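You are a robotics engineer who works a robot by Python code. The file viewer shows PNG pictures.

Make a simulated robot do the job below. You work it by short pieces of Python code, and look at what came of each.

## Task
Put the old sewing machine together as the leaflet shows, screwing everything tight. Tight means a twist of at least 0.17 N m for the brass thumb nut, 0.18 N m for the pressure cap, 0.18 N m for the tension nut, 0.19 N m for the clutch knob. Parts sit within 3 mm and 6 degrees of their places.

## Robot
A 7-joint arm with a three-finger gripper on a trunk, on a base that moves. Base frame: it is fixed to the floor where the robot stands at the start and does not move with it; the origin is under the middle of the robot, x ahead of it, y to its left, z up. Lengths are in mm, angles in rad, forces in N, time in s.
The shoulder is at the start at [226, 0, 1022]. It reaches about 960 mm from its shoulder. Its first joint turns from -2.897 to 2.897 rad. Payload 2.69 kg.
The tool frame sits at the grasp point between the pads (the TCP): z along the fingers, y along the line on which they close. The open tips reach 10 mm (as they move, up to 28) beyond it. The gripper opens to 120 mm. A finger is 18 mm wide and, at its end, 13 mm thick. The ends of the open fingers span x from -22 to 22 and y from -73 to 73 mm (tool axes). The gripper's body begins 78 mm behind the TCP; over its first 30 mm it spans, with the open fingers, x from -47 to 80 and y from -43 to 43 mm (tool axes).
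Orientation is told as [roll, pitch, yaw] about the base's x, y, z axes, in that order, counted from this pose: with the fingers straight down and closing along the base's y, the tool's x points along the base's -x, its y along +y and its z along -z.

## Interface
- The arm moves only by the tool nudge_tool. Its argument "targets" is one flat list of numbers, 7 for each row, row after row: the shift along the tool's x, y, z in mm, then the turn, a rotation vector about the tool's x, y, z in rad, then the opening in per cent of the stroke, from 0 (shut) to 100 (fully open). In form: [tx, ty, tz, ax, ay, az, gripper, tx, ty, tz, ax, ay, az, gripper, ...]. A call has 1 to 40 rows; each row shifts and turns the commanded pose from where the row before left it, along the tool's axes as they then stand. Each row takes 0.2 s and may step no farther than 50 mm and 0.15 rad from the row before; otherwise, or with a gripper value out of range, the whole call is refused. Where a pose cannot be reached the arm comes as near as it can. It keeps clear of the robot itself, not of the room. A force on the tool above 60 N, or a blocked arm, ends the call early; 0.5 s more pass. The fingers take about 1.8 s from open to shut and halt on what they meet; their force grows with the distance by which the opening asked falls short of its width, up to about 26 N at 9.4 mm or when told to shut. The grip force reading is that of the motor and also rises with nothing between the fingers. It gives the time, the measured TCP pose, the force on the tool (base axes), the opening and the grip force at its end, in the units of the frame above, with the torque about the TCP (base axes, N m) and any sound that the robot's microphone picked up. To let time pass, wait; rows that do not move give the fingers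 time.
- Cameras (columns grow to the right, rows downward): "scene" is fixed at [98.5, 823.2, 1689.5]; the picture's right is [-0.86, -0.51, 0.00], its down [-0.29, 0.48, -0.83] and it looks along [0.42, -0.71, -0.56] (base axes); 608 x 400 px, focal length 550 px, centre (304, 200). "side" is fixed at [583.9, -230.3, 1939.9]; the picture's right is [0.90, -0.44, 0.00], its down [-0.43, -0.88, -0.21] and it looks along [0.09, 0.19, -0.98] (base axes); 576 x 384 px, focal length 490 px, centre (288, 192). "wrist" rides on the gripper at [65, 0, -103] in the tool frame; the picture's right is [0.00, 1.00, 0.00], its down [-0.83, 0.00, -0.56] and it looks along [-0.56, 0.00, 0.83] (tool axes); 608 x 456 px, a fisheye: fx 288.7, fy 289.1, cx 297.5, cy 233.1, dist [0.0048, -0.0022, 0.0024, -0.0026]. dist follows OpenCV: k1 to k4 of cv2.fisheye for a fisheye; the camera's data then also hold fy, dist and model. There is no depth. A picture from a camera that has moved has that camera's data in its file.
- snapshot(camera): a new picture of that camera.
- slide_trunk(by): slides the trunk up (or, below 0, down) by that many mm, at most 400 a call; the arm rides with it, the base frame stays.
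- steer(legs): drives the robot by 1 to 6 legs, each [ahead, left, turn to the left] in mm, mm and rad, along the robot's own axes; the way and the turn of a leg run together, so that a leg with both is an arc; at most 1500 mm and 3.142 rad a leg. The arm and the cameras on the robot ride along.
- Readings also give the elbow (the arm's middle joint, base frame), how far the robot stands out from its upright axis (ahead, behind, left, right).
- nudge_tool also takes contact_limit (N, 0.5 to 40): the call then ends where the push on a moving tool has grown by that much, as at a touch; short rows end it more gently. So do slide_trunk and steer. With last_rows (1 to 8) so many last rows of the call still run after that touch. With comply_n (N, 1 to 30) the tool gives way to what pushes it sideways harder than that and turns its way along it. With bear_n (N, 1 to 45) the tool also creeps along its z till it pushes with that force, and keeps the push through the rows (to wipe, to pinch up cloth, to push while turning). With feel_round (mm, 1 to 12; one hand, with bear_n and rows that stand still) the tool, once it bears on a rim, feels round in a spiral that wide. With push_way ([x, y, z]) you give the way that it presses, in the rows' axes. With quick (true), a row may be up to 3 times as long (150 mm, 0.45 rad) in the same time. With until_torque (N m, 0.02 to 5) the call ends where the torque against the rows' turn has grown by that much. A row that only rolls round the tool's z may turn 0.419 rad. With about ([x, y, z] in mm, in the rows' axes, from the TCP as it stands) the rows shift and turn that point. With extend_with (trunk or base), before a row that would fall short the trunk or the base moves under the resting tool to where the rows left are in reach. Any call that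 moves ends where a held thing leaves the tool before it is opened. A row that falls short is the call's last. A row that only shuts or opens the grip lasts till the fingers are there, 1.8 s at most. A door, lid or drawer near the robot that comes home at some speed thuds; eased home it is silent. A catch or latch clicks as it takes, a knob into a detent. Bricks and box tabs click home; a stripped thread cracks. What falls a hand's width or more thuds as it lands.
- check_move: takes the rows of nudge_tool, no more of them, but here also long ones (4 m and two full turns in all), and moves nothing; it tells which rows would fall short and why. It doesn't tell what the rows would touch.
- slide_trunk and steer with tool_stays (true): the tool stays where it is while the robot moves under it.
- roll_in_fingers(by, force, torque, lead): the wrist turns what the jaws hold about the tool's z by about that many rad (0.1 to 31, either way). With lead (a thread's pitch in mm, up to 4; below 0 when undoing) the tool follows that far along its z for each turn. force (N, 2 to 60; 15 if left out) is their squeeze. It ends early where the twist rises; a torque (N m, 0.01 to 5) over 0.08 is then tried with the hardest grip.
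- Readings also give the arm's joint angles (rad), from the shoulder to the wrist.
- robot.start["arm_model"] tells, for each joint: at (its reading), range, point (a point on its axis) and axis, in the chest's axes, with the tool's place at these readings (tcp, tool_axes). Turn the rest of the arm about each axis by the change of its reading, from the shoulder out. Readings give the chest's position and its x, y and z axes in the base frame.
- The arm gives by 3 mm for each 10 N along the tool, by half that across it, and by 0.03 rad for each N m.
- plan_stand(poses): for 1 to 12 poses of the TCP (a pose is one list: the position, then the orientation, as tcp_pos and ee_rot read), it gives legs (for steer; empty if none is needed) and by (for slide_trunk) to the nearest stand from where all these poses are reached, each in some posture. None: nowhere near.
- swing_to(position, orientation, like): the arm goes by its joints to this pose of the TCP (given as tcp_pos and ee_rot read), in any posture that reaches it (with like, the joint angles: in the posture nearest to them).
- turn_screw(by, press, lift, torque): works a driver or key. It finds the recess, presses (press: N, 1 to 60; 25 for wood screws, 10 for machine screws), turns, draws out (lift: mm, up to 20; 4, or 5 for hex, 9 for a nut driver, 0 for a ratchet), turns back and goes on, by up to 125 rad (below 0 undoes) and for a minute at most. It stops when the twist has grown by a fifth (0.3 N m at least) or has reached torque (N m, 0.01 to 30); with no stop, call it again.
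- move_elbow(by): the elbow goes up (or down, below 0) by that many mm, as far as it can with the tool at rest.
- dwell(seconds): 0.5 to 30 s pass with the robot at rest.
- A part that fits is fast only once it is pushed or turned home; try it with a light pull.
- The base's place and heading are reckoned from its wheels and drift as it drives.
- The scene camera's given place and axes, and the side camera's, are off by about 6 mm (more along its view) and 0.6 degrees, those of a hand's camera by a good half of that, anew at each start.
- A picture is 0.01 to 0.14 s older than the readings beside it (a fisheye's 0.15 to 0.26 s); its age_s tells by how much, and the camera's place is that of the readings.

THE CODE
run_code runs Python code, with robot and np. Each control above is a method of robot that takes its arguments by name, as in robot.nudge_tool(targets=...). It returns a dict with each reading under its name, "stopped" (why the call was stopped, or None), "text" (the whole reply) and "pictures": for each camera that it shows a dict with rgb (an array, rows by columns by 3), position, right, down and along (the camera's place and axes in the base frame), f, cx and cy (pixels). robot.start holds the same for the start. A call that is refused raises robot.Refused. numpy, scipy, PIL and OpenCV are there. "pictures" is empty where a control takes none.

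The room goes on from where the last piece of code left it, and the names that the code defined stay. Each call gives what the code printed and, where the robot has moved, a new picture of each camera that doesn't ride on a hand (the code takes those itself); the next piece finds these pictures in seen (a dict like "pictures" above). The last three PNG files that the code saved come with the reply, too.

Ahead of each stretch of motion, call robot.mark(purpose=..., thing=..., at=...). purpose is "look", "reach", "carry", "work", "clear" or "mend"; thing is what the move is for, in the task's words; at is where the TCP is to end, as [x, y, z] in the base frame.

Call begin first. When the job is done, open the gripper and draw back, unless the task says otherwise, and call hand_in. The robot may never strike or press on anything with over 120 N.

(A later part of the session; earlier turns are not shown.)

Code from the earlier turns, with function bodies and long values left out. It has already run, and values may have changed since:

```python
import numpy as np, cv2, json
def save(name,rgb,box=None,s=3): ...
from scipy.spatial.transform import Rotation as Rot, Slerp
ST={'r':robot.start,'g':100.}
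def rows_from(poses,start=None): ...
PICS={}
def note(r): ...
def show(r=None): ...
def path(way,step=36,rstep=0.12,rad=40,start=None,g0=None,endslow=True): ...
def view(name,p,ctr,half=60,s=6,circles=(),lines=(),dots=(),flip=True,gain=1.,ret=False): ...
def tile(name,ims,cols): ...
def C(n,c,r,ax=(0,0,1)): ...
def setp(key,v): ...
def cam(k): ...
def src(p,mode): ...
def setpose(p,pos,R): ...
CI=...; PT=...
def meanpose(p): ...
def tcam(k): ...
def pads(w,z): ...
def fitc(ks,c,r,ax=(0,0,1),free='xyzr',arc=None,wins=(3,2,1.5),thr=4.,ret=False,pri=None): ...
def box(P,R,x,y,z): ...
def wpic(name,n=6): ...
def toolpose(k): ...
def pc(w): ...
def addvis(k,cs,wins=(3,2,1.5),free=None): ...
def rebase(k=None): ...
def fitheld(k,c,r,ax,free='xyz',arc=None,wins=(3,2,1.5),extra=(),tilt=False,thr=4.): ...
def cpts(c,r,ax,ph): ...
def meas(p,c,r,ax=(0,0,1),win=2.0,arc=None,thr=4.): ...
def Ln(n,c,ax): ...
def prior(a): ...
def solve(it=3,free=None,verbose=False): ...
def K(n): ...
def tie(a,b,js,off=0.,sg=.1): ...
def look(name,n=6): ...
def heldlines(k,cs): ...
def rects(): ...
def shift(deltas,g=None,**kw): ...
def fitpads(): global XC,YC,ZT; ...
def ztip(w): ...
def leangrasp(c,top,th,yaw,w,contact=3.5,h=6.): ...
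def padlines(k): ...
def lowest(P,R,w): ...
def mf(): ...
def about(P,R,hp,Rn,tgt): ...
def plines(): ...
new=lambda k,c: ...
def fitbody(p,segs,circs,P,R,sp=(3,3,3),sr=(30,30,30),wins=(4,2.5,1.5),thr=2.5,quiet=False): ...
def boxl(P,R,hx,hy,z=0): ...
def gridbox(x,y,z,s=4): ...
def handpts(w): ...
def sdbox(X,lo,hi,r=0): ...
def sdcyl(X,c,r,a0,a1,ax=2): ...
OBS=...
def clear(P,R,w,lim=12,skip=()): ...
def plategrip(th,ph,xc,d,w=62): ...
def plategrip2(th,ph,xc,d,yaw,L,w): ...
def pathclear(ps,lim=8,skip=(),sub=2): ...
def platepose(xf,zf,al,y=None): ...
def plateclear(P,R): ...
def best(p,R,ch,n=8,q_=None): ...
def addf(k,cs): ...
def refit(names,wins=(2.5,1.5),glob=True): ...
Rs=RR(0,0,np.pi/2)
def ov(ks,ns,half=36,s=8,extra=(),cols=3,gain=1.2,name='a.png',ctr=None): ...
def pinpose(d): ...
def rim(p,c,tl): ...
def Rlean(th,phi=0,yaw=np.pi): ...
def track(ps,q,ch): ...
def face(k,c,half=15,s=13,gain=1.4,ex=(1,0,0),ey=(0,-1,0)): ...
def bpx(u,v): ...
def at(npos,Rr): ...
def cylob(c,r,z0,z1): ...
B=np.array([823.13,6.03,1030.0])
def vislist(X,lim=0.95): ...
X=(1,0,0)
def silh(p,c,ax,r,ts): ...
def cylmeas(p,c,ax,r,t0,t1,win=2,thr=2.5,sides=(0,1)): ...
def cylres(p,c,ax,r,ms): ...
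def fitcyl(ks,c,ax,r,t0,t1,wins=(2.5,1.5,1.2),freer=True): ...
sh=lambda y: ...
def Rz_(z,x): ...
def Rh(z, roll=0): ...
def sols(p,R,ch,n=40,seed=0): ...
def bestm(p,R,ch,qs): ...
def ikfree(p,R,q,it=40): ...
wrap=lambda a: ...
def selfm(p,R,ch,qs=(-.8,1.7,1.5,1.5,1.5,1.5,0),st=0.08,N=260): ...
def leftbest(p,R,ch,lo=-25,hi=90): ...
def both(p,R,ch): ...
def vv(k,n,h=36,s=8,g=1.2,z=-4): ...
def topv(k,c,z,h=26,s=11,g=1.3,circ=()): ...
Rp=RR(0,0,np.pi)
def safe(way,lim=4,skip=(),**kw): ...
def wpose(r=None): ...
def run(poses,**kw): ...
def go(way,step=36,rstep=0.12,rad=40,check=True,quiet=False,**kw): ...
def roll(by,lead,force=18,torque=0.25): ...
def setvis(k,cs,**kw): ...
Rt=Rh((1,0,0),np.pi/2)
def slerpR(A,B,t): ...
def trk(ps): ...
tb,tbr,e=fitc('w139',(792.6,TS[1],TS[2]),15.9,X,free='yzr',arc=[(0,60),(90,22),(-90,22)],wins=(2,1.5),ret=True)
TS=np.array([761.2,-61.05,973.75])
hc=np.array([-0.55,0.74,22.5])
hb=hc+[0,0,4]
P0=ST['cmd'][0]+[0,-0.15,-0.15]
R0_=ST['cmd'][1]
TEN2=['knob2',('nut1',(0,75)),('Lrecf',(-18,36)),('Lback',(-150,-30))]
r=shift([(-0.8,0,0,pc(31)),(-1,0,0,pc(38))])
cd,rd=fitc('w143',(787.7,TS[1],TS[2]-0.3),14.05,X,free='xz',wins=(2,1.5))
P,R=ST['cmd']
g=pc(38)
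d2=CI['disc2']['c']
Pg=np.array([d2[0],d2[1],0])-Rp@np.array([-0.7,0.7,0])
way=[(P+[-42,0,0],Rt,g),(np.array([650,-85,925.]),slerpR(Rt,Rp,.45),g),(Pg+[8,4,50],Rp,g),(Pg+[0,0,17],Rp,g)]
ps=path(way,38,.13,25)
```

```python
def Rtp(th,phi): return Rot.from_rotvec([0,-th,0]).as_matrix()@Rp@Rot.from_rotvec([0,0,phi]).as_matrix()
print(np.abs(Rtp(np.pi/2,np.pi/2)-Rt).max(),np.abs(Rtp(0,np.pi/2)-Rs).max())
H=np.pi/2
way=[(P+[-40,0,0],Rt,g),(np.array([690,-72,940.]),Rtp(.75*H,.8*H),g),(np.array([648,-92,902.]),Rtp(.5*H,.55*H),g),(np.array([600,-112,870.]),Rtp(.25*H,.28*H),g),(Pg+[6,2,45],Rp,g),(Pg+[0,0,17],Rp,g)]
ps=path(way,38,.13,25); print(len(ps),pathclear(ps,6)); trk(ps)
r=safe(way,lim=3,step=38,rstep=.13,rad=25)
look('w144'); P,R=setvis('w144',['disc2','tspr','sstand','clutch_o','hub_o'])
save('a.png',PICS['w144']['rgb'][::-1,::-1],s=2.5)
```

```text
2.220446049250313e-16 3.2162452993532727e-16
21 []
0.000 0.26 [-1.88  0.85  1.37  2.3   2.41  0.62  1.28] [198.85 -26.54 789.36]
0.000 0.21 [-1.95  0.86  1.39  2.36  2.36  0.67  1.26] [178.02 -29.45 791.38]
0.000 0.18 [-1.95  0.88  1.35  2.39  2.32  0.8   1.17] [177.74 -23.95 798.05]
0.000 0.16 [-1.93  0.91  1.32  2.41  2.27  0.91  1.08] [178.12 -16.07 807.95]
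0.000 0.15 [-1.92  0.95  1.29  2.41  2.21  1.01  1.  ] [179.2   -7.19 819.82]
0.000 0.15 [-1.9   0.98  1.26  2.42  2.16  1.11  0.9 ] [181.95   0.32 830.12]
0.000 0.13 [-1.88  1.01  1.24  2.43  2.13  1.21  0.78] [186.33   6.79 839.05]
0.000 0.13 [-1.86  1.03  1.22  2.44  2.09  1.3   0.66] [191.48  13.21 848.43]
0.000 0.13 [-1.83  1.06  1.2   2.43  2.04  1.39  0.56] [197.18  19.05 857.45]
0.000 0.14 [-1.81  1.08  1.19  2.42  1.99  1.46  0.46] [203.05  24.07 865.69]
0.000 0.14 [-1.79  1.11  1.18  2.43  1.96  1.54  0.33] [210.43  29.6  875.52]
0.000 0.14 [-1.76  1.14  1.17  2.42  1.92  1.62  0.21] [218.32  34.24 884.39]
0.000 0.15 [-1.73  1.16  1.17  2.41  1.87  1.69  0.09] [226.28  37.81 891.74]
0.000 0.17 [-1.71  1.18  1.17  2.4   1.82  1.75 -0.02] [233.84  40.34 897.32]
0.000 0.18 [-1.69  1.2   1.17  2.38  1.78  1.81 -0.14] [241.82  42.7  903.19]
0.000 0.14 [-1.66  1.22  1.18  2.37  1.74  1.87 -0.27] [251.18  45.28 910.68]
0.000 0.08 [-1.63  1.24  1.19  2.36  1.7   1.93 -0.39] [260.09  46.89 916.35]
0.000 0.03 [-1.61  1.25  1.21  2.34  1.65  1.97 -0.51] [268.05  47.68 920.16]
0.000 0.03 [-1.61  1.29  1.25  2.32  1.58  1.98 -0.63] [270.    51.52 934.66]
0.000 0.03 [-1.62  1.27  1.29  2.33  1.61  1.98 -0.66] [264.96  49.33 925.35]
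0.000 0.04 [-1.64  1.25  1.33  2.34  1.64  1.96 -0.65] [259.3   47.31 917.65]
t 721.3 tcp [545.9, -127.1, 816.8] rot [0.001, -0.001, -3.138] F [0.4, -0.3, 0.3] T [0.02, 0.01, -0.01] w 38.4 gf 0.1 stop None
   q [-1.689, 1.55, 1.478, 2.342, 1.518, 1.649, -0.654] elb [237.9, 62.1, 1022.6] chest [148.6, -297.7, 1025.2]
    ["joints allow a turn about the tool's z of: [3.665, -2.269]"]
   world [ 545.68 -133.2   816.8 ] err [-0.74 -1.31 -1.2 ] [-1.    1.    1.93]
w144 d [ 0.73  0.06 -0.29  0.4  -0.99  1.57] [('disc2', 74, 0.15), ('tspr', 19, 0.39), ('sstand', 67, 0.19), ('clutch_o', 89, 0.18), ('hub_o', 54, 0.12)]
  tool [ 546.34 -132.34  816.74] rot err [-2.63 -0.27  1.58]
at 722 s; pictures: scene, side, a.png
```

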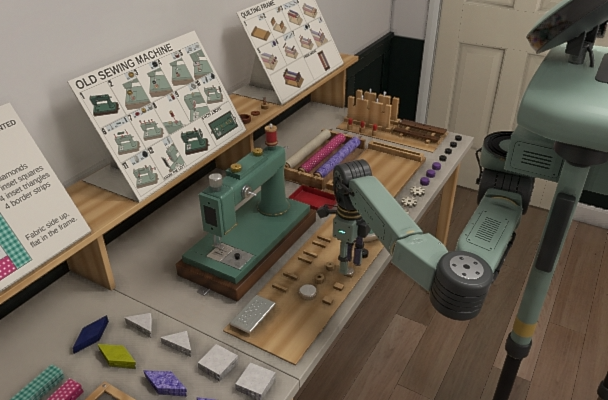

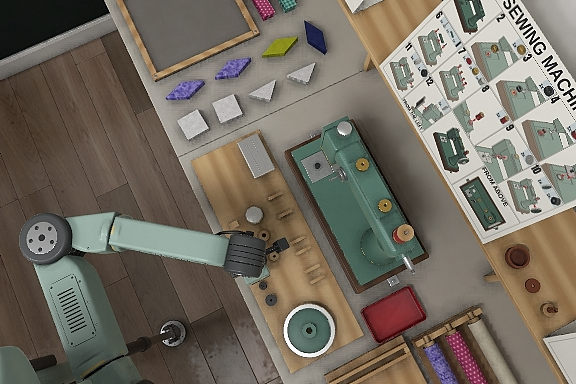

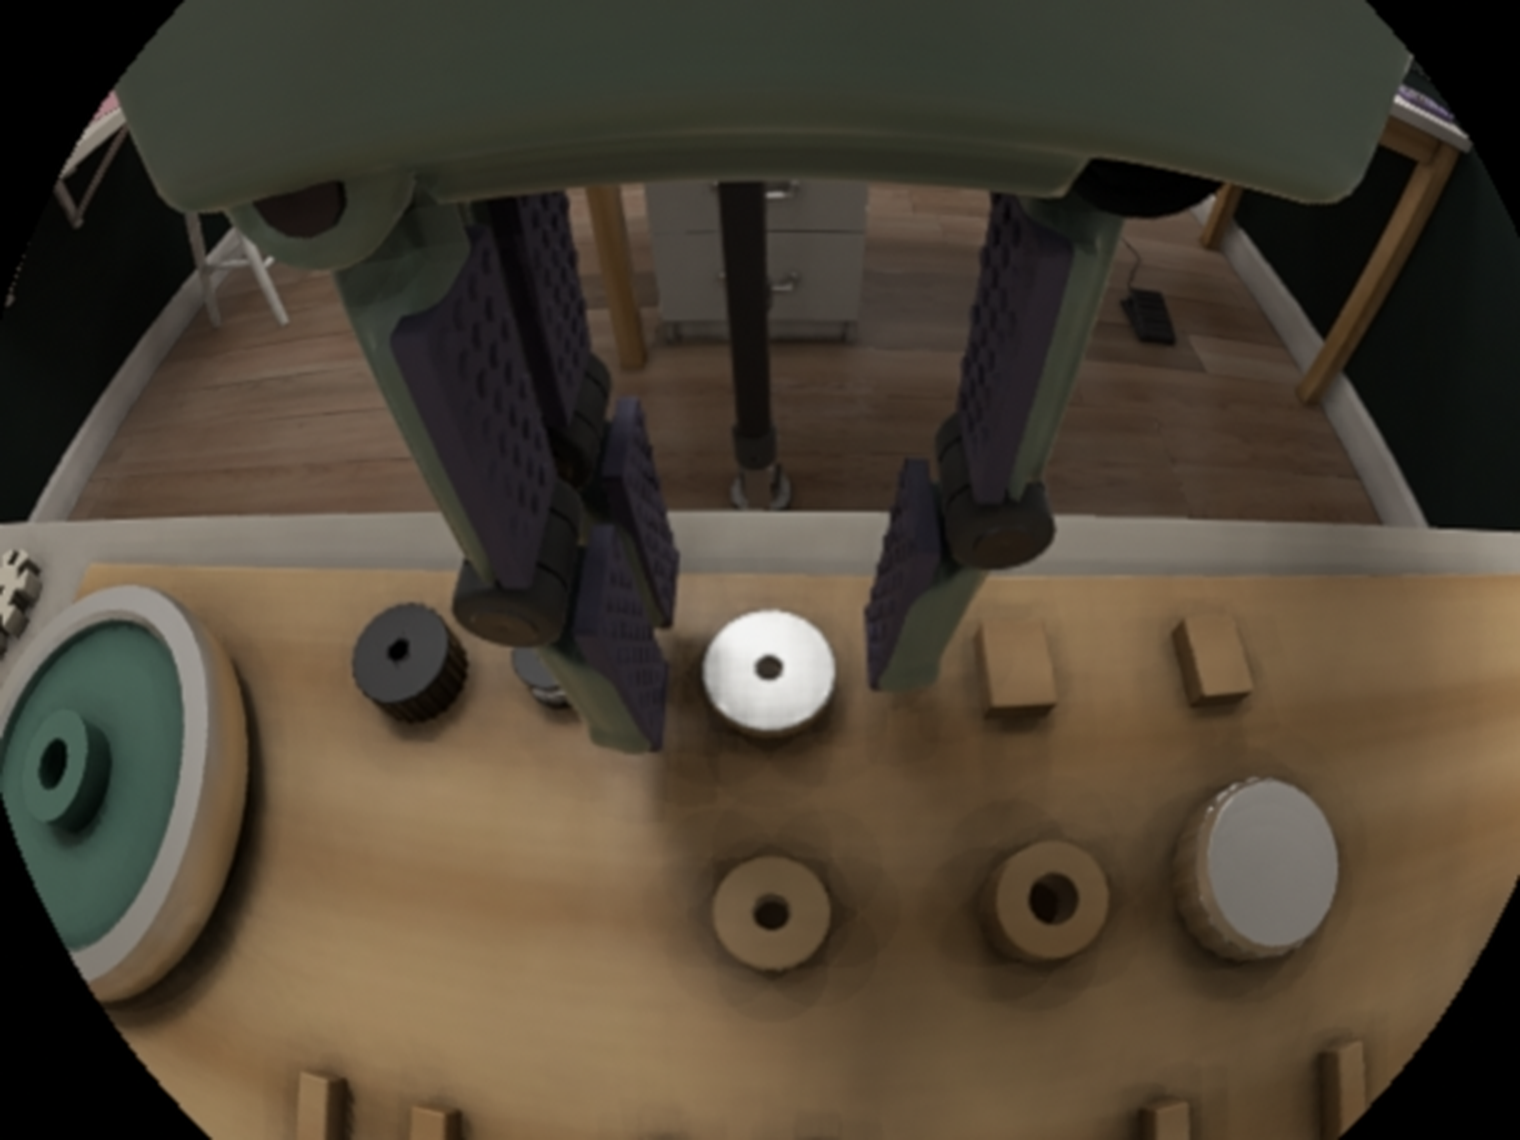

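```python
C('pstand',(596.5,-131.2,777.68),11.8)
addf('w144',['pstand']); addf('w136',['pstand']); addf('w124',['pstand']); addf('w105',['pstand']); refit(['pstand'],glob=False)
P,R=setvis('w144',['disc2','pstand','sstand','clutch_o','hub_o'])
rebase('w144'); Pg[2]=801.4
r=go([(Pg,Rp,pc(36))],step=7,contact_limit=3)
look('w145'); P,R=setvis('w145',['disc2','pstand','sstand','clutch_o'])
dt=R.T@(CI['disc2']['c']-P); print('disc in tool',dt)
rebase('w145'); corr=R@(dt-[-0.6,0.6,23.0]); print(corr); corr=np.where(np.abs(corr)<0.5,0,corr)
r=shift([(*corr,pc(32)),(0,0,0,0),(0,0,0,0),(0,0,0,0)])
robot.mark(purpose='carry',thing='tension disc',at=[760,-61,973.8])
r=shift([(0,0,1.5),(0,0,2.5)])
r=note(robot.dwell(seconds=1.0)); show(r)
look('w146')
hc,ha,cs=fitheld('w146',(-0.6,0.6,23),2.66,(0,0,1),free='xyz',extra=[(0,14.05,None)],tilt=True)
view('a.png',tcam('w146'),hc,50,10,circles=cs+[(hc+[0,0,4],14,(0,0,1))],gain=1.2)
```

```text
pstand [ 596.42 -131.29  777.76] 10.85 None
w144 d [ 0.82 -0.08 -0.22  0.88 -0.64  1.65] [('disc2', 74, 0.1), ('pstand', 68, 0.13), ('sstand', 67, 0.21), ('clutch_o', 89, 0.15), ('hub_o', 54, 0.12)]
  tool [ 546.4  -132.44  816.83] rot err [-2.14  0.08  1.66]
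t 722.9 tcp [544.8, -126.4, 802.6] rot [-0.002, 0.008, -3.138] F [0.0, 0.0, 0.5] T [-0.02, 0.01, 0.0] w 36.2 gf 0.1 stop None
   q [-1.696, 1.534, 1.518, 2.354, 1.566, 1.628, -0.656] elb [235.7, 64.6, 1014.2] chest [148.6, -297.6, 1025.2]
    ["joints allow a turn about the tool's z of: [3.665, -2.269]"]
   world [ 544.58 -132.5   802.6 ] err [-1.84 -0.6   1.2 ] [ 2.01 -8.    1.94]
w145 d [ 1.32 -0.79 -0.95  0.34 -0.43  1.56] [('disc2', 81, 0.15), ('pstand', 76, 0.16), ('sstand', 74, 0.26), ('clutch_o', 90, 0.13)]
  tool [ 545.71 -132.81  801.53] rot err [ 2.3  -8.49  1.51]
disc in tool [-0.18 -0.16 22.89]
[0.41 0.76 0.12]
t 725.0 tcp [545.8, -125.5, 801.6] rot [-0.002, 0.008, -3.14] F [0.3, 0.0, 0.6] T [0.0, 0.0, -0.01] w 26.8 gf 26.0 stop None
   q [-1.698, 1.534, 1.518, 2.351, 1.566, 1.628, -0.651] elb [235.9, 62.9, 1016.3] chest [148.6, -297.6, 1025.2]
    ['mean force: [-0.13, -0.12, 0.14]', "joints allow a turn about the tool's z of: [3.665, -2.269]"]
t 725.7 tcp [546.5, -123.6, 806.3] rot [-0.002, 0.008, -3.14] F [-0.3, 0.4, 0.4] T [-0.03, 0.03, -0.04] w 26.8 gf 26.2 stop None
   q [-1.7, 1.539, 1.508, 2.347, 1.555, 1.632, -0.648] elb [234.1, 61.7, 1017.2] chest [148.5, -297.6, 1025.2]
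    ["joints allow a turn about the tool's z of: [3.491, -2.269]"]
t 726.7 tcp [546.6, -123.8, 806.2] rot [-0.002, 0.008, -3.14] F [1.0, 0.8, 0.0] T [-0.02, 0.02, 0.01] w 26.8 gf 26.1 stop None
   q [-1.698, 1.539, 1.508, 2.347, 1.555, 1.632, -0.648] elb [234.1, 61.7, 1017.2] chest [148.6, -297.6, 1025.2]
    ['mean force: [0.17, -0.06, -0.29]']
  held [-2.13  0.67 26.02] r 2.66 axis [-2.25 -0.6  99.97] n 93 mad 0.15
at 727 s; pictures: scene, side, a.png
```

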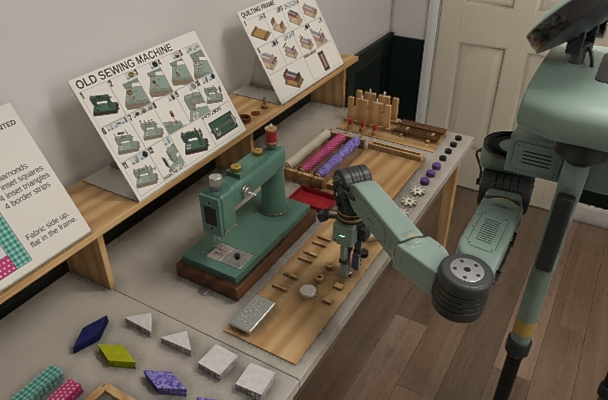

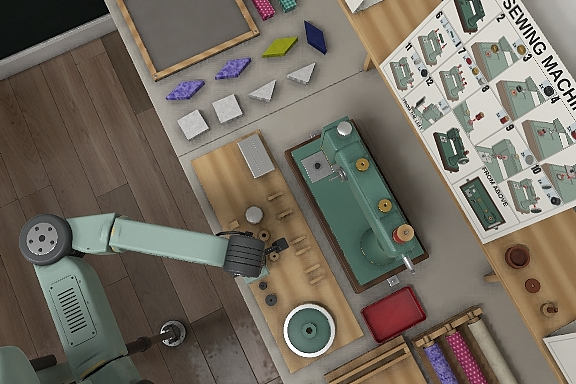

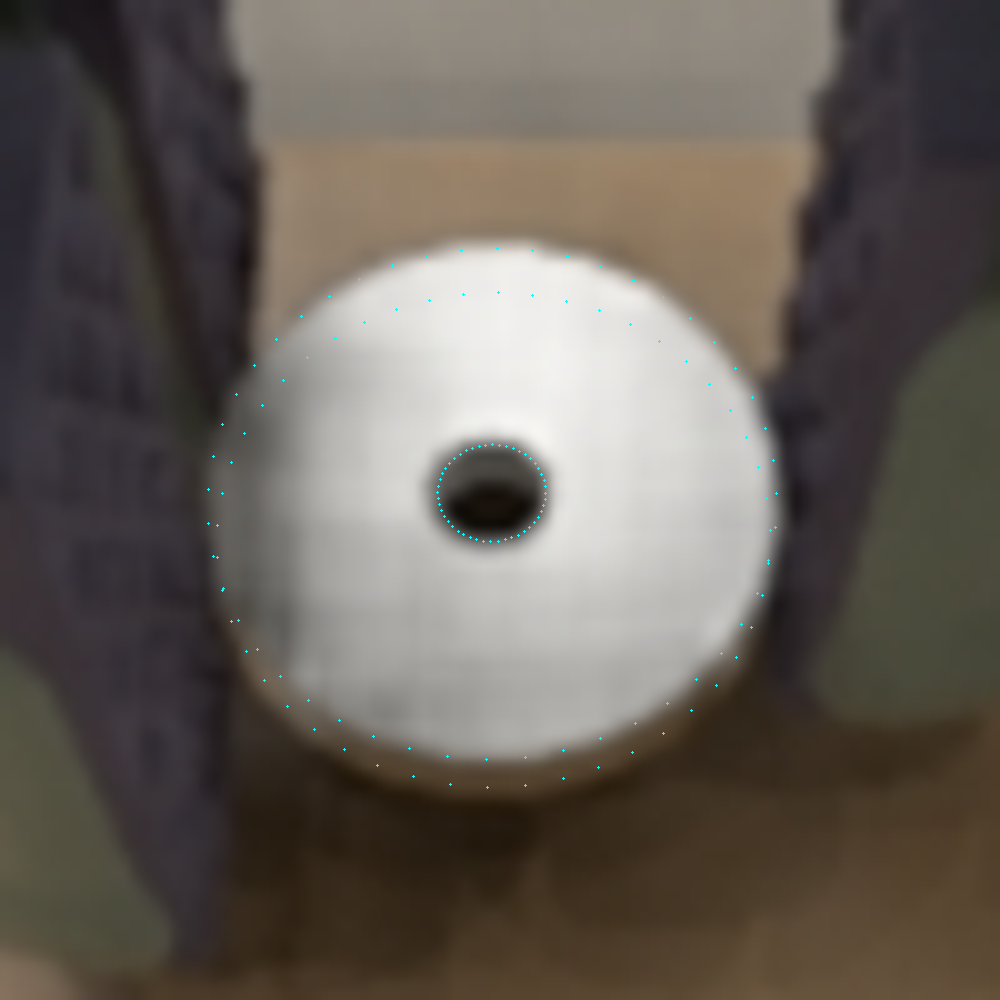

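```python
h1,_,cs=fitheld('w146',(-0.65,0.6,23),13.9,(0,0,1),free='yzr')
h2,_,cs=fitheld('w146',(-0.65,0.6,23),2.7,(0,0,1),free='yzr',arc=(0,100))
h1b,_,cs=fitheld('w138',(-0.65,0.6,23),13.9,(0,0,1),free='yzr')
P,R=setvis('w146',['pstand','sstand','clutch_o']); rebase('w146')
OBS.pop('disc2',None)
hc=np.array([-0.65,0.66,h1[2]]); hb=hc+[0,0,4]
Rt0=Rtp(H,0)
Ph=TS+[-9,0,0]-Rt0@hb
way=[(P+[3,2,25],Rp,0),(np.array([602,-108,872.]),Rtp(.27*H,0),0),(np.array([660,-82,915.]),Rtp(.6*H,0),0),(Ph+[-12,0,-2],Rt0,0),(Ph,Rt0,0)]
ps=path(way,36,.12,30); print(len(ps),pathclear(ps,6))
print(robot.check_move(targets=rows_from(ps))['text']); trk(ps[::1])
```

```text
held [-0.65  0.6  23.13] r 13.80 axis [  0.   0. 100.] n 78 mad 0.17
  held [-0.65  0.71 22.86] r 2.87 axis [  0.   0. 100.] n 9 mad 0.06
  held [-0.65  0.86 22.69] r 14.12 axis [  0.   0. 100.] n 76 mad 0.16
w146 d [ 0.31 -0.68 -0.4   0.51 -0.07  1.08] [('pstand', 73, 0.17), ('sstand', 71, 0.22), ('clutch_o', 90, 0.13)]
  tool [ 546.38 -130.02  805.64] rot err [ 0.01  0.75 -0.35]
16 []
every row is in reach
0.000 0.24 [-1.69  1.56  1.46  2.33  1.5   1.66 -0.64] [ 240.35   64.02 1025.81]
0.000 0.22 [-1.72  1.55  1.41  2.34  1.53  1.62 -0.62] [ 229.6    63.61 1024.87]
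0.000 0.20 [-1.76  1.53  1.37  2.36  1.58  1.57 -0.6 ] [ 216.04   62.55 1017.14]
0.000 0.19 [-1.79  1.5   1.34  2.38  1.64  1.51 -0.58] [ 203.44   60.82 1007.03]
0.000 0.17 [-1.82  1.46  1.32  2.4   1.7   1.44 -0.56] [191.5   58.23 994.28]
0.000 0.15 [-1.86  1.42  1.32  2.41  1.77  1.37 -0.54] [179.95  54.47 978.62]
0.000 0.14 [-1.89  1.37  1.31  2.43  1.84  1.3  -0.51] [169.86  49.49 960.68]
0.000 0.13 [-1.92  1.31  1.32  2.44  1.92  1.22 -0.49] [161.81  43.26 940.84]
0.000 0.13 [-1.94  1.25  1.33  2.44  1.99  1.14 -0.46] [155.9   35.64 919.42]
0.000 0.12 [-1.96  1.18  1.35  2.44  2.07  1.06 -0.43] [151.34  26.29 896.87]
0.000 0.12 [-1.99  1.12  1.37  2.44  2.14  0.97 -0.4 ] [148.67  15.24 873.61]
0.000 0.13 [-2.    1.05  1.39  2.43  2.21  0.88 -0.37] [148.9    2.9  850.29]
0.000 0.15 [-2.01  0.97  1.41  2.42  2.27  0.78 -0.33] [152.05 -10.28 827.82]
0.000 0.18 [-2.01  0.91  1.43  2.39  2.32  0.67 -0.29] [157.96 -23.6  807.16]
0.000 0.20 [-2.    0.86  1.44  2.36  2.36  0.59 -0.26] [165.18 -32.99 793.13]
0.000 0.23 [-1.96  0.86  1.41  2.34  2.38  0.6  -0.27] [177.51 -29.23 793.34]
at 727 s; pictures: scene, side
```

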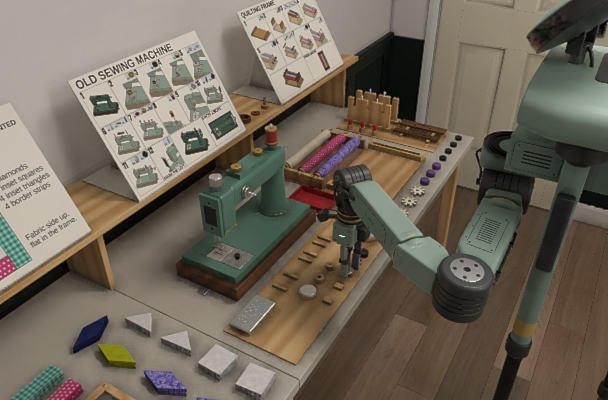

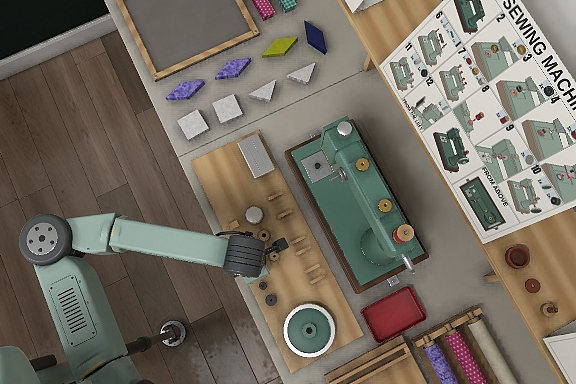

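```python
r=safe(way,lim=4,step=36,rad=30)
look('w147'); print(mf())
save('a.png',PICS['w147']['rgb'][::-1,::-1],s=2.5)
```

```text
t 730.8 tcp [724.7, -54.9, 972.6] rot [-0.207, 1.565, 2.932] F [-0.2, -0.9, 0.0] T [0.02, -0.03, 0.02] w 26.8 gf 26.2 stop None
   q [-1.948, 0.864, 1.408, 2.335, 2.363, 0.599, -0.267] elb [179.2, -25.4, 790.9] chest [148.5, -298.7, 1022.7]
    ["joints allow a turn about the tool's z of: [4.014, -3.316]"]
   world [724.6 -61.3 972.6] err [-0.47 -0.91 -1.8 ] [ 1.2   5.67 -4.26]
[ 0.04  0.02 -0.25]
at 731 s; pictures: scene, side, a.png
```

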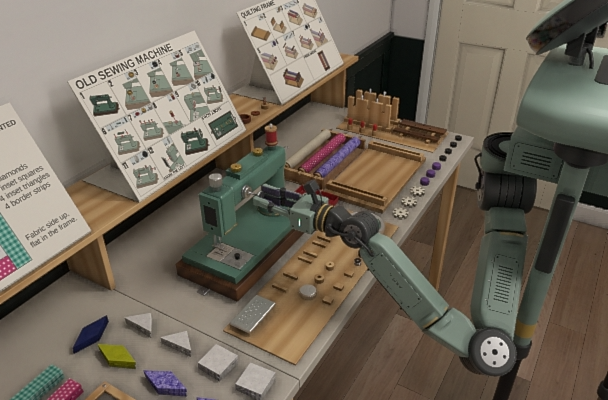

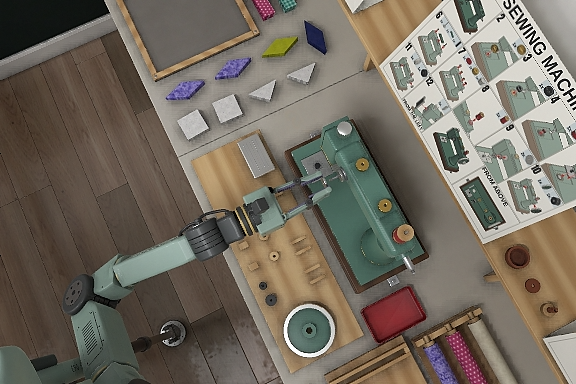

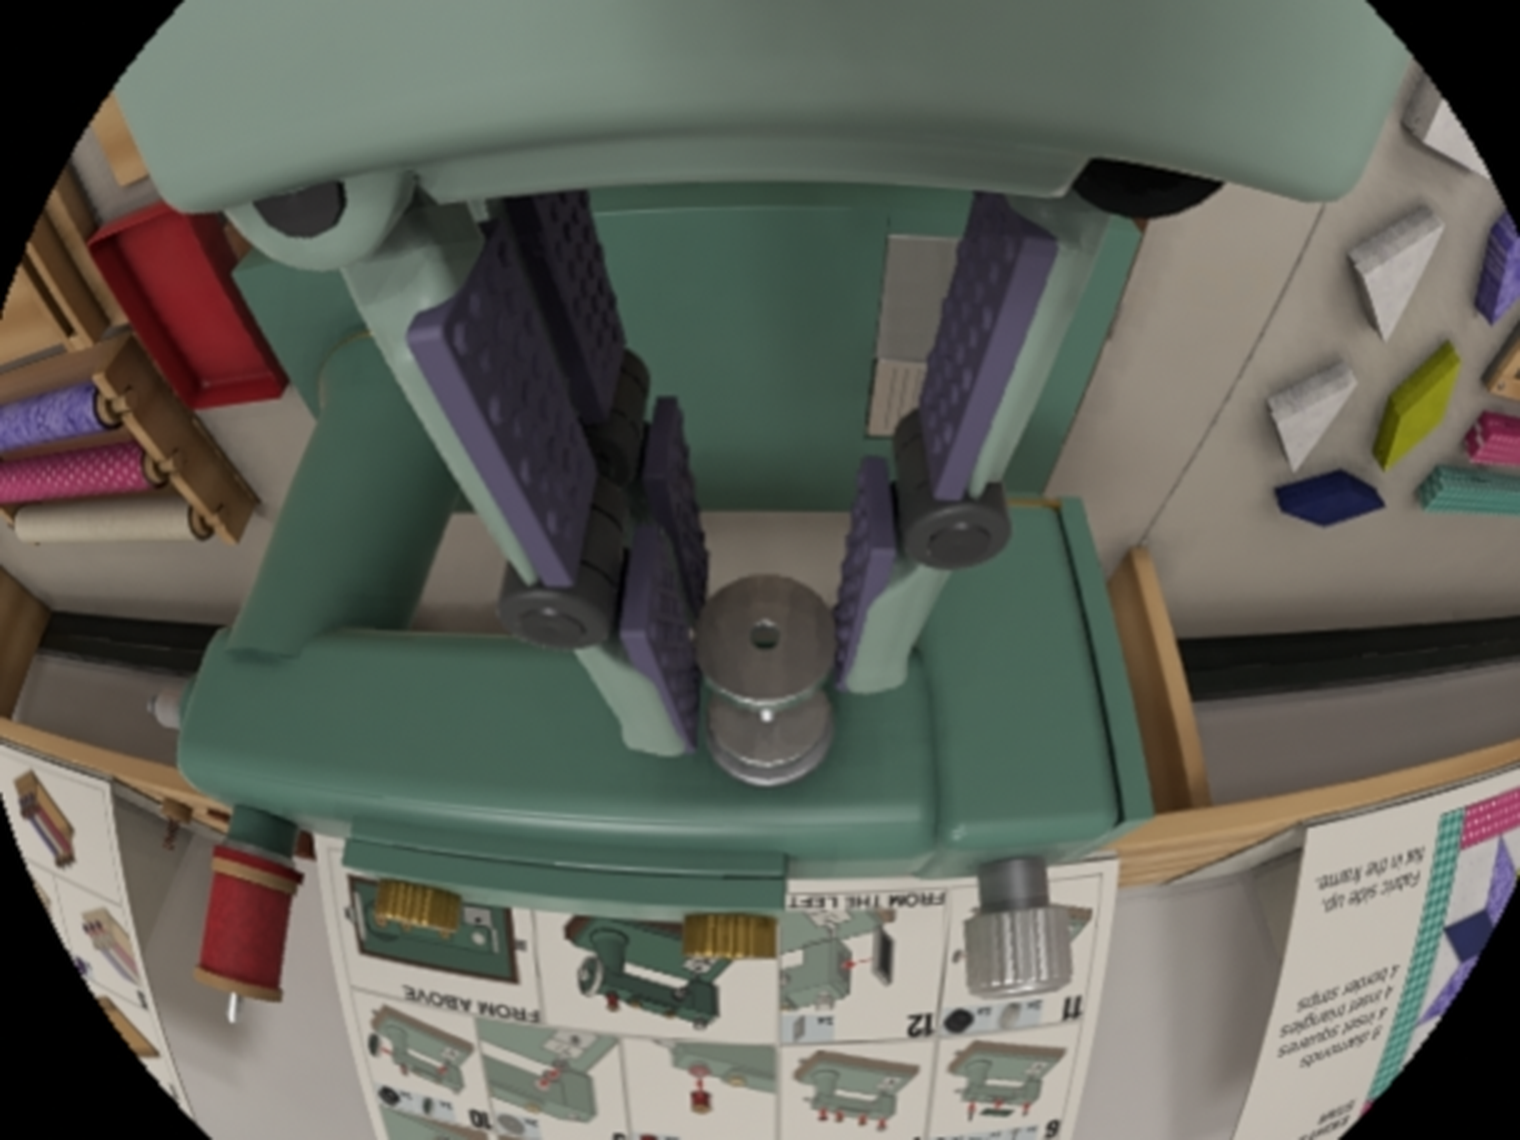

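```python
TEN0=[('Lrecr',(756,848)),('Lrecf',(-20,0)),('Lback',(-85,-25)),('tb2',(0,105)),('nut1',(180,60)),('nut2',(180,60))]
P,R=setvis('w147',TEN0)
h1,_,cs=fitheld('w147',hc,13.9,(0,0,1),free='yzr')
print('disc far face',P+R@hb,TS)
p=cam('w147')
tile('a.png',[view('x',p,tb+[-12,0,0],42,7,circles=[(CI['tb2']['c'],15.65,X),(P+R@hc,14.05,X),(np.r_[785.6,TS[1:]],14,X)],ret=True,gain=1.3)]+[view('x',p,CI[n]['c'],42,7,circles=[(CI[n]['c'],CI[n]['r'])],ret=True,gain=1.3) for n in ('nut1','nut2')]+[view('x',p,np.array([800,-23,820.]),49,6,lines=[[PT['recfr'],PT['recbr'],PT['recbl'],PT['recfl'],PT['recfr']]],ret=True,gain=1.3)],2)
```

```text
w147 d [ 1.81  0.11  0.17 -1.26  1.16 -0.62] [('Lrecr', 37, 0.53), ('Lrecf', 11, 0.12), ('Lback', 24, 0.04), ('tb2', 39, 1.05), ('nut1', 10, 0.21), ('nut2', 10, 0.77)]
  tool [725.96 -60.94 972.67] rot err [-0.1   7.26 -7.  ]
  held [-0.65  0.62 22.62] r 13.62 axis [  0.   0. 100.] n 70 mad 0.10
disc far face [753.08 -61.79 971.82] [761.2  -61.05 973.75]
at 731 s; pictures: a.png
```

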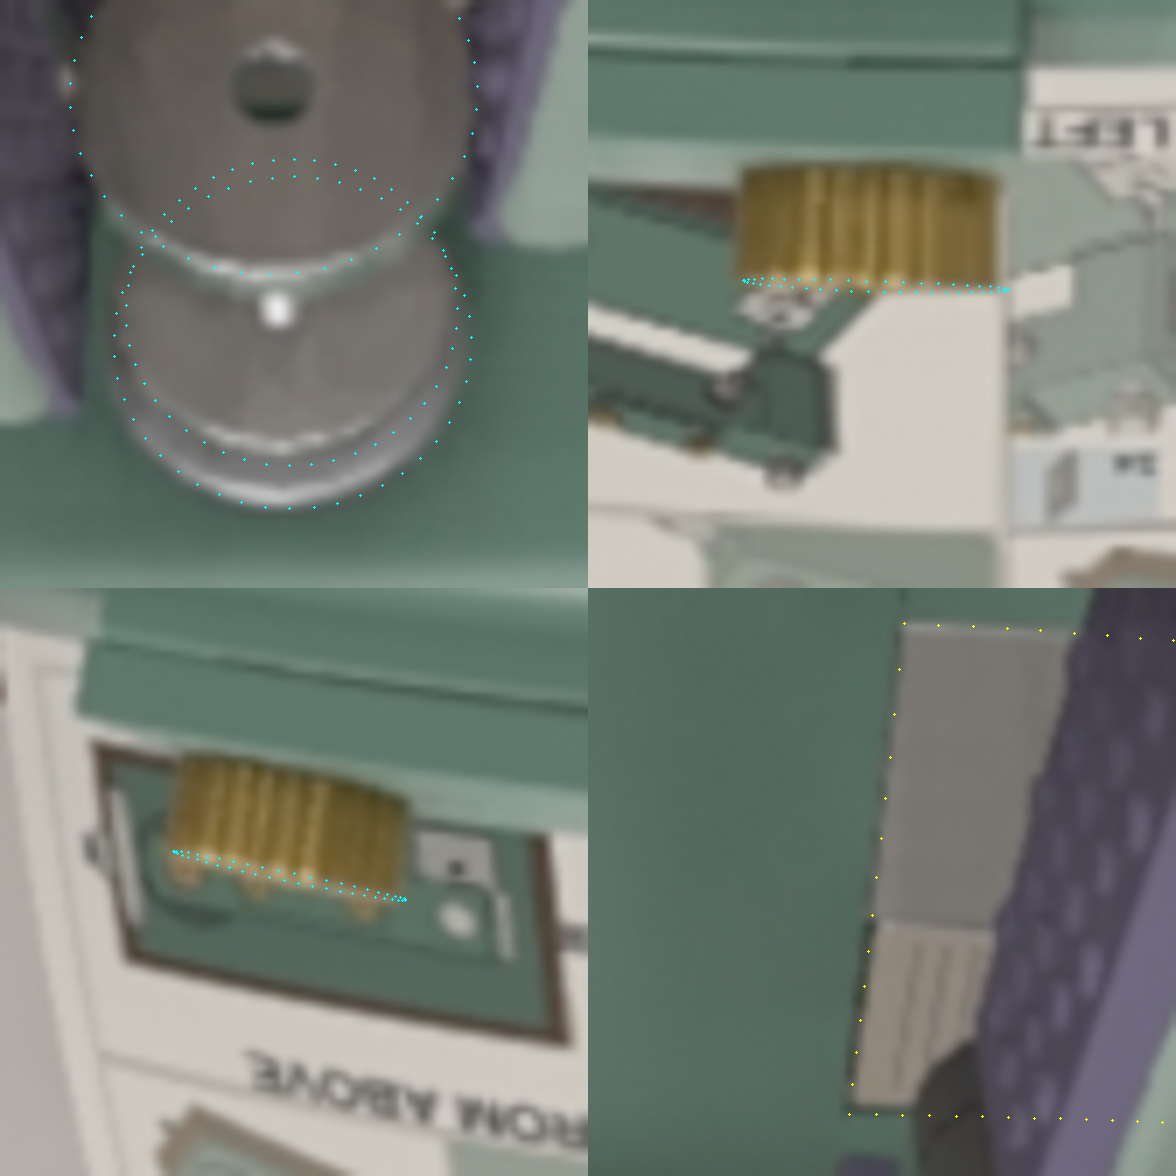

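```python
def cyl(k,name,c,ax,r,t0,t1,sides=(0,1)):
    a=np.eye(3)[ax]; c=np.array(c,float); c[ax]=0; out=[]
    for i,S in enumerate(silh(cam(k),c,a,r,[0.])):
        if i in sides: n='%s_%s%d'%(name,k,i); Ln(n,S[0],ax); out.append((n,(t0,t1)))
    return out
def ten0(k): return [('Lrecf',(-20,0)),('Lback',(-85,-25)),('tb2',(0,105)),('nut1',(180,60))]+cyl(k,'n1',CI['nut1']['c'],2,12.25,1020.5,1027.5)+cyl(k,'n2',CI['nut2']['c'],2,12.25,1020.5,1027.5)+cyl(k,'bu',B,2,9.81,1011,1018)
P,R=setvis('w147',ten0('w147'))
print('disc far face',P+R@hb,TS)
p=cam('w147')
cd,rd=fitc('w147',(785.6,TS[1],TS[2]-0.3),14.0,X,free='yz',wins=(2,1.5),arc=(0,100))
tile('a.png',[view('x',p,tb+[-12,0,0],42,7,circles=[(CI['tb2']['c'],15.65,X),(P+R@hc,14.05,X),(np.r_[785.6,TS[1:]],14,X)],ret=True,gain=1.3)]+[view('x',p,CI[n]['c'],42,7,circles=[(CI[n]['c'],CI[n]['r'])],ret=True,gain=1.3) for n in ('nut1','nut2','bush_o')],2)
```

```text
w147 d [ 1.62  0.92  0.47 -1.31  1.27  0.55] [('Lrecf', 11, 0.1), ('Lback', 24, 0.1), ('tb2', 39, 0.29), ('nut1', 8, 0.22), ('n1_w1470', 6, 0.22), ('n1_w1471', 6, 0.23), ('n2_w1470', 6, 0.39), ('n2_w1471', 3, 0.2), ('bu_w1470', 6, 0.34), ('bu_w1471', 6, 0.29)]
  tool [725.77 -60.02 972.96] rot err [-0.15  7.37 -5.84]
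disc far face [752.9  -60.84 972.11] [761.2  -61.05 973.75]
  circle [785.6  -61.01 972.76] r 14.00 n 38 mad 0.28
at 731 s; pictures: a.png
```

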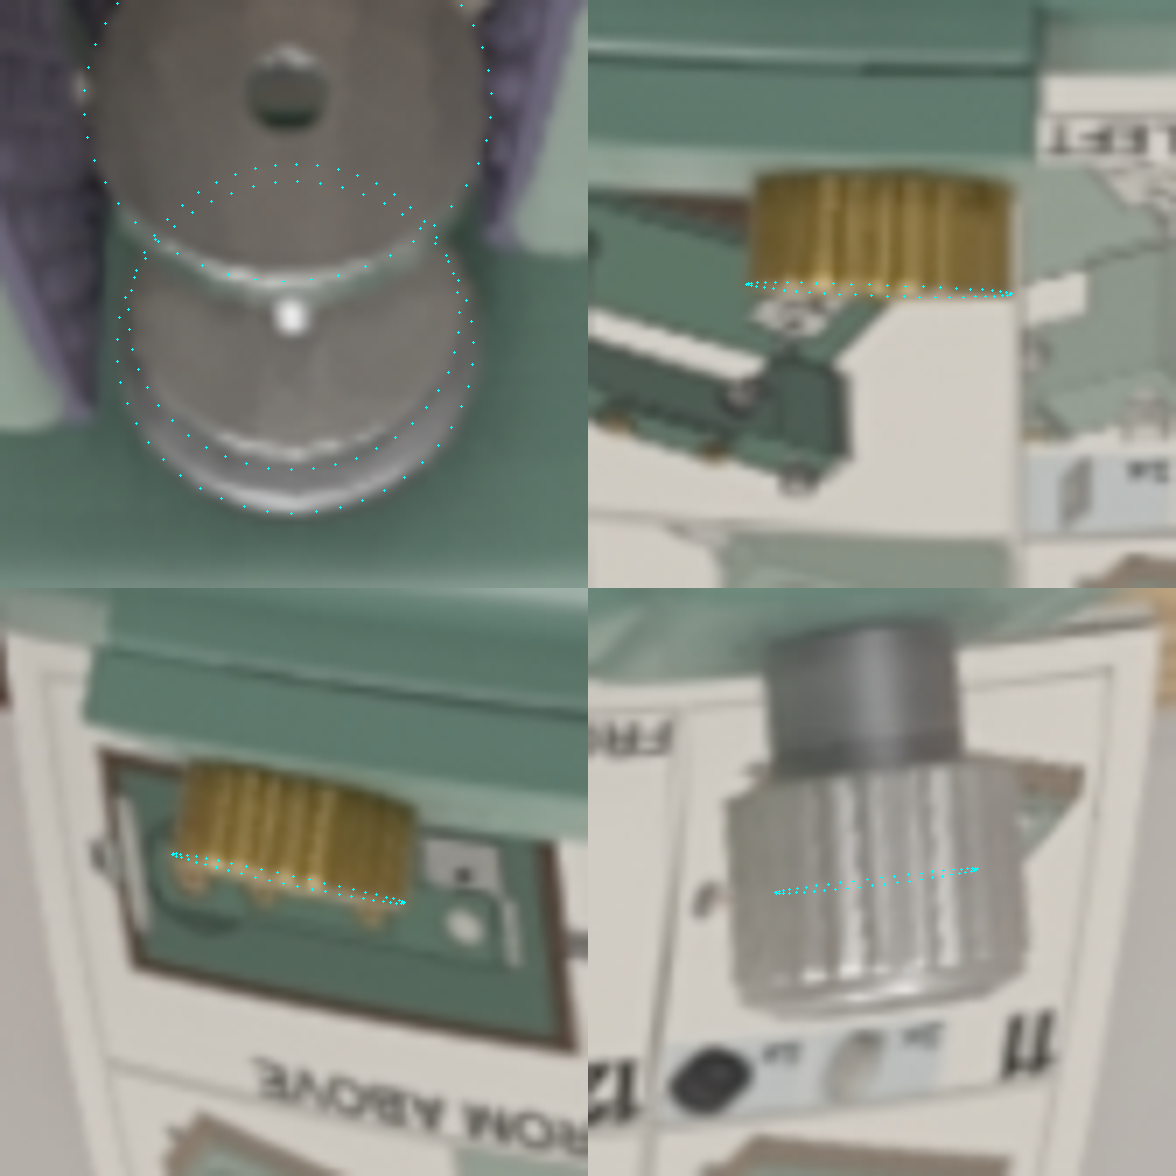

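```python
rebase('w147')
Pt=TS-Rt0@hb
r=run([(Pt+[-5.8,0,0],Rt0,0),(Pt+[-3.8,0,0],Rt0,0),(Pt+[-2.3,0,0],Rt0,0)],contact_limit=2.5); show(r)
look('w148'); print(mf())
P,R=setvis('w148',ten0('w148')); print('disc far face',P+R@hb,TS)
```

```text
t 732.2 tcp [731.6, -55.2, 974.2] rot [2.974, 1.567, -0.164] F [0.3, 0.2, -1.2] T [-0.02, -0.02, 0.03] w 26.8 gf 25.9 stop None
   q [-1.922, 0.84, 1.396, 2.328, 2.398, 0.606, -0.278] elb [186.0, -32.2, 786.7] chest [148.5, -298.7, 1022.7]
    ["joints allow a turn about the tool's z of: [4.014, -3.316]"]
[-0.45 -0.06 -0.35]
w148 d [0.25 0.08 0.22 0.25 0.15 1.74] [('Lrecf', 11, 0.17), ('Lback', 24, 0.09), ('tb2', 42, 0.12), ('nut1', 11, 0.42), ('n1_w1480', 6, 0.31), ('n1_w1481', 6, 0.19), ('n2_w1480', 6, 0.27), ('n2_w1481', 4, 0.45), ('bu_w1480', 6, 0.27), ('bu_w1481', 6, 0.27)]
  tool [731.81 -60.99 974.22] rot err [-1.04 -5.41  4.38]
disc far face [758.94 -61.53 973.71] [761.2  -61.05 973.75]
at 733 s; pictures: scene, side
```

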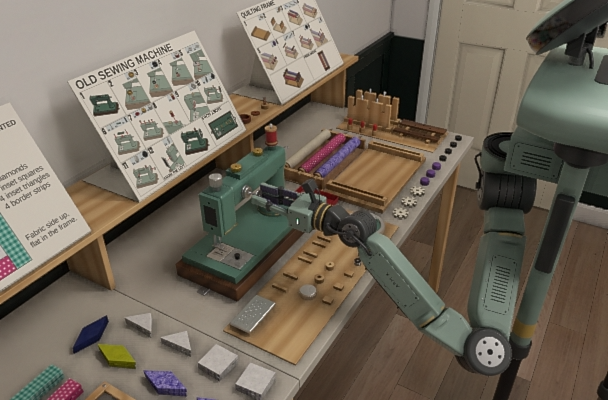

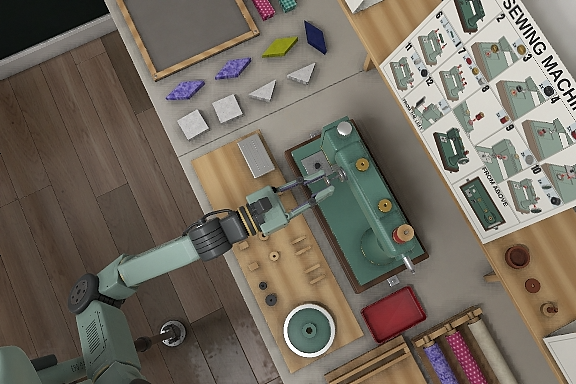

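```python
rebase('w148'); P0=P+[0,0.45,0]; R0_=R
r=run([(P0+[x,0,0],R0_,0) for x in (0.7,1.5,2.4,3.3,4.3,5.5,7,10,14,18,21.5,24,25.5,27,28.2,29.4,30.6,31.8)],contact_limit=3); show(r)
look('w149'); print(mf())
def ten1(k): return [('Lback',(-85,-25)),('nut1',(180,60))]+cyl(k,'n1',CI['nut1']['c'],2,12.25,1020.5,1027.5)+cyl(k,'n2',CI['nut2']['c'],2,12.25,1020.5,1027.5)+cyl(k,'bu',B,2,9.81,1011,1018)
P,R=setvis('w149',ten1('w149')); print('disc far face',P+R@hb,TS)
save('a.png',PICS['w149']['rgb'][::-1,::-1],s=2.5)
```

```text
t 734.5 tcp [735.2, -55.2, 974.9] rot [2.869, 1.566, -0.272] F [-1.1, 0.9, -0.3] T [0.01, 0.01, 0.0] w 26.8 gf 25.8 stop stopped in row 6: the force on the tool changed by as much as was asked; the commanded pose now lies on the row's line, as far along as the tool got
   q [-1.908, 0.84, 1.388, 2.32, 2.403, 0.607, -0.279] elb [191.2, -30.8, 786.9] chest [148.5, -298.7, 1022.7]
    ["joints allow a turn about the tool's z of: [4.014, -3.316]", "stopped in row 6: the force on the tool changed by as much as was asked; the commanded pose now lies on the row's line, as far along as the tool got"]
[ 0.34  0.16 -1.26]
w149 d [-0.12  0.4   0.86 -0.41  1.47  2.01] [('Lback', 24, 0.09), ('nut1', 12, 0.76), ('n1_w1490', 6, 0.49), ('n1_w1491', 6, 0.21), ('n2_w1490', 6, 0.11), ('n2_w1491', 5, 0.3), ('bu_w1490', 6, 0.24), ('bu_w1491', 6, 0.24)]
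  tool [734.81 -60.76 975.53] rot err [-0.64  3.63  4.67]
disc far face [761.94 -61.32 974.91] [761.2  -61.05 973.75]
at 735 s; pictures: scene, side, a.png
```

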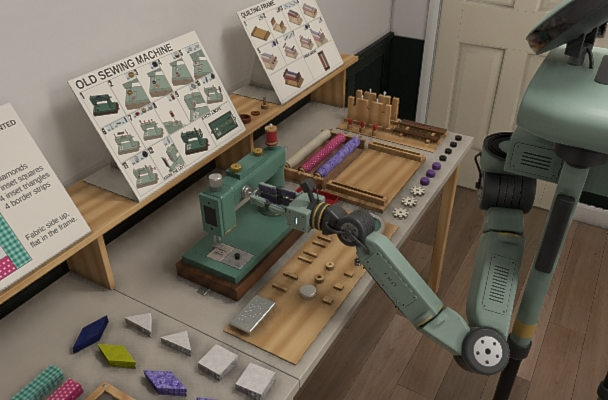

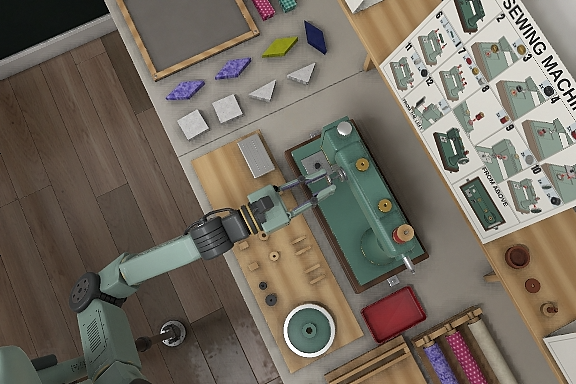

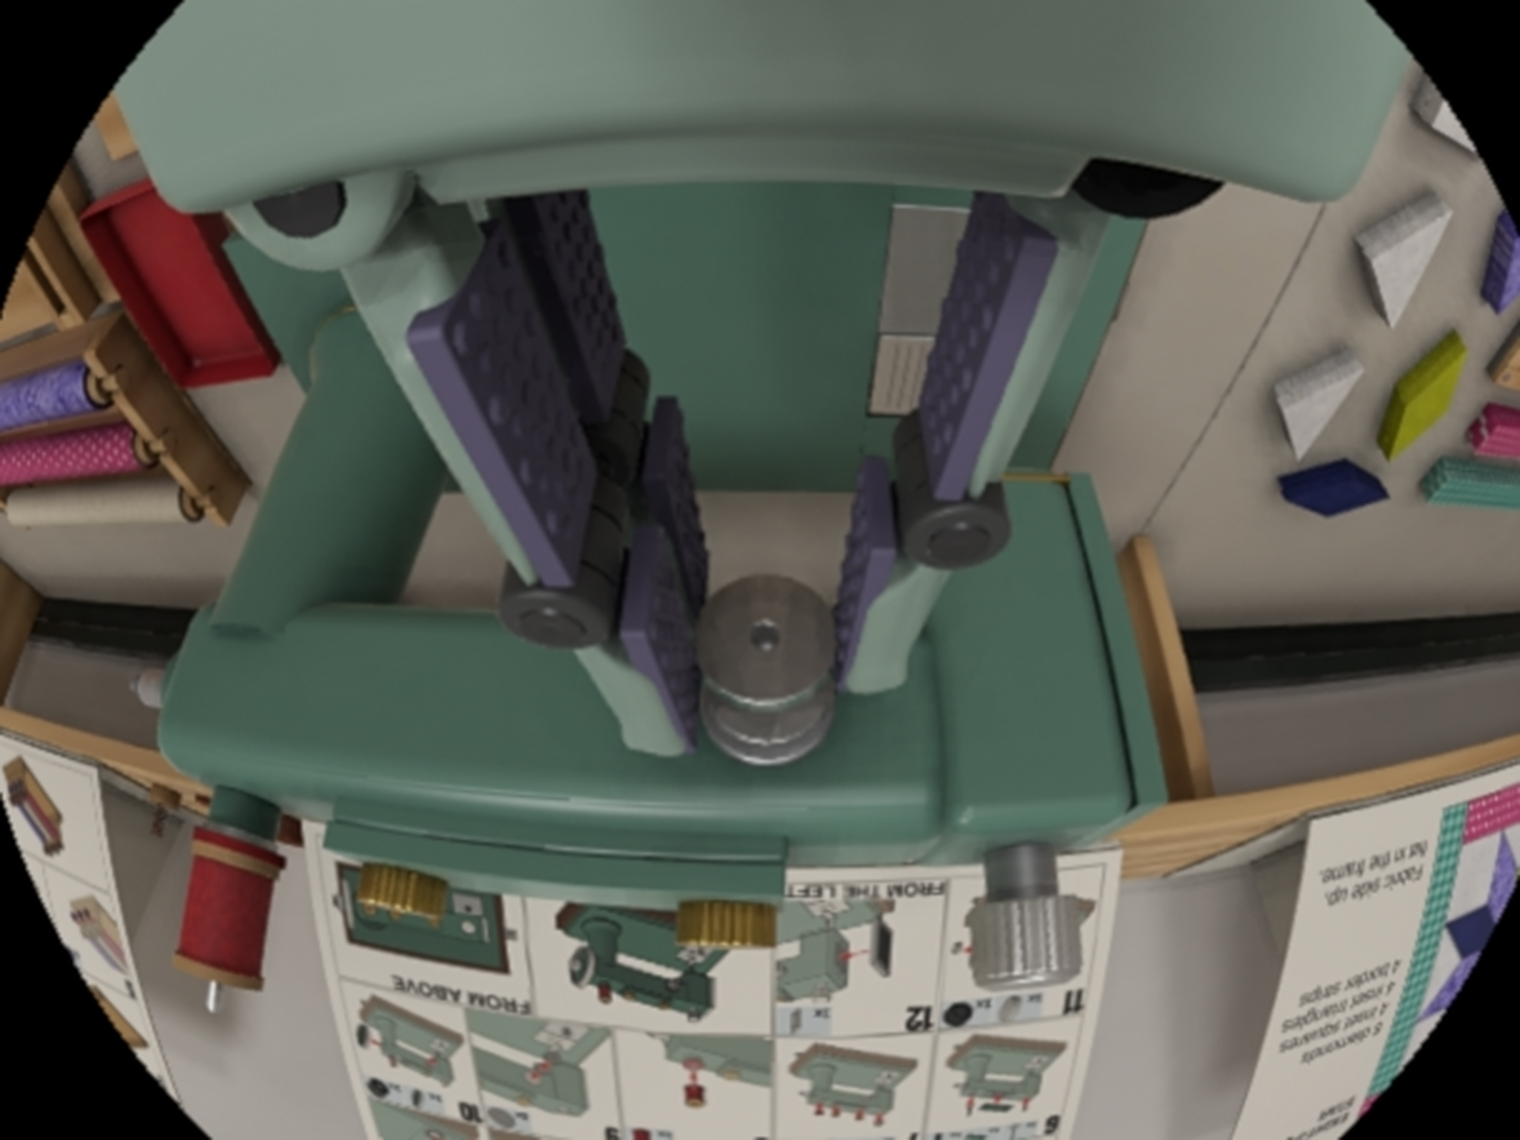

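```python
P,R=setvis('w149',[('Lback',(-85,-25)),('Lrecf',(-20,0)),('tb2',(0,90))]+ten1('w149')[2:]); print('disc far face',P+R@hb)
rebase('w149'); P0=P+[0,0.15,-0.7]; R0_=R
r=run([(P0+[x,0,0],R0_,0) for x in (0.3,1.3,2.5,4,7,11,15,18.5,21,22.5,24,25.2,26.4,27.6,28.8)],contact_limit=3.5); show(r)
look('w150'); print(mf())
P,R=setvis('w150',ten1('w150')); print('disc far face',P+R@hb,TS)
view('a.png',cam('w150'),P+R@hc,50,10,circles=[(P+R@hc,14,X),(CI['tb2']['c'],15.65,X),(TS,2.4,X)],gain=1.3)
```

```text
w149 d [ 0.18  0.84 -0.27  2.57 -0.97 -0.45] [('Lback', 24, 0.2), ('Lrecf', 11, 0.31), ('tb2', 38, 0.17), ('n1_w1490', 6, 0.5), ('n1_w1491', 6, 0.22), ('n2_w1490', 6, 0.13), ('n2_w1491', 6, 0.36), ('bu_w1490', 6, 0.15), ('bu_w1491', 6, 0.45)]
  tool [735.26 -60.37 974.64] rot err [2.33 1.18 2.22]
disc far face [762.4  -61.   974.08]
t 738.5 tcp [760.0, -55.4, 973.9] rot [2.886, 1.566, -0.252] F [-0.8, 0.1, -0.3] T [0.03, 0.0, 0.02] w 26.8 gf 26.0 stop stopped in row 15: the force on the tool changed by as much as was asked; the commanded pose now lies on the row's line, as far along as the tool got
   q [-1.815, 0.831, 1.344, 2.264, 2.442, 0.616, -0.29] elb [217.2, -27.1, 787.4] chest [148.5, -298.7, 1022.8]
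    ["joints allow a turn about the tool's z of: [4.014, -3.316]", "stopped in row 15: the force on the tool changed by as much as was asked; the commanded pose now lies on the row's line, as far along as the tool got"]
[-0.27  0.07 -0.08]
w150 d [ 0.02  0.1  -0.24  0.72 -0.71  3.56] [('Lback', 26, 0.09), ('nut1', 12, 0.14), ('n1_w1500', 6, 0.58), ('n1_w1501', 6, 0.19), ('n2_w1500', 6, 0.12), ('n2_w1501', 5, 0.27), ('bu_w1500', 6, 0.17), ('bu_w1501', 6, 0.47)]
  tool [759.7  -60.96 973.9 ] rot err [ 0.61 -1.93  2.96]
disc far face [786.84 -61.48 973.43] [761.2  -61.05 973.75]
at 739 s; pictures: scene, side, a.png
```

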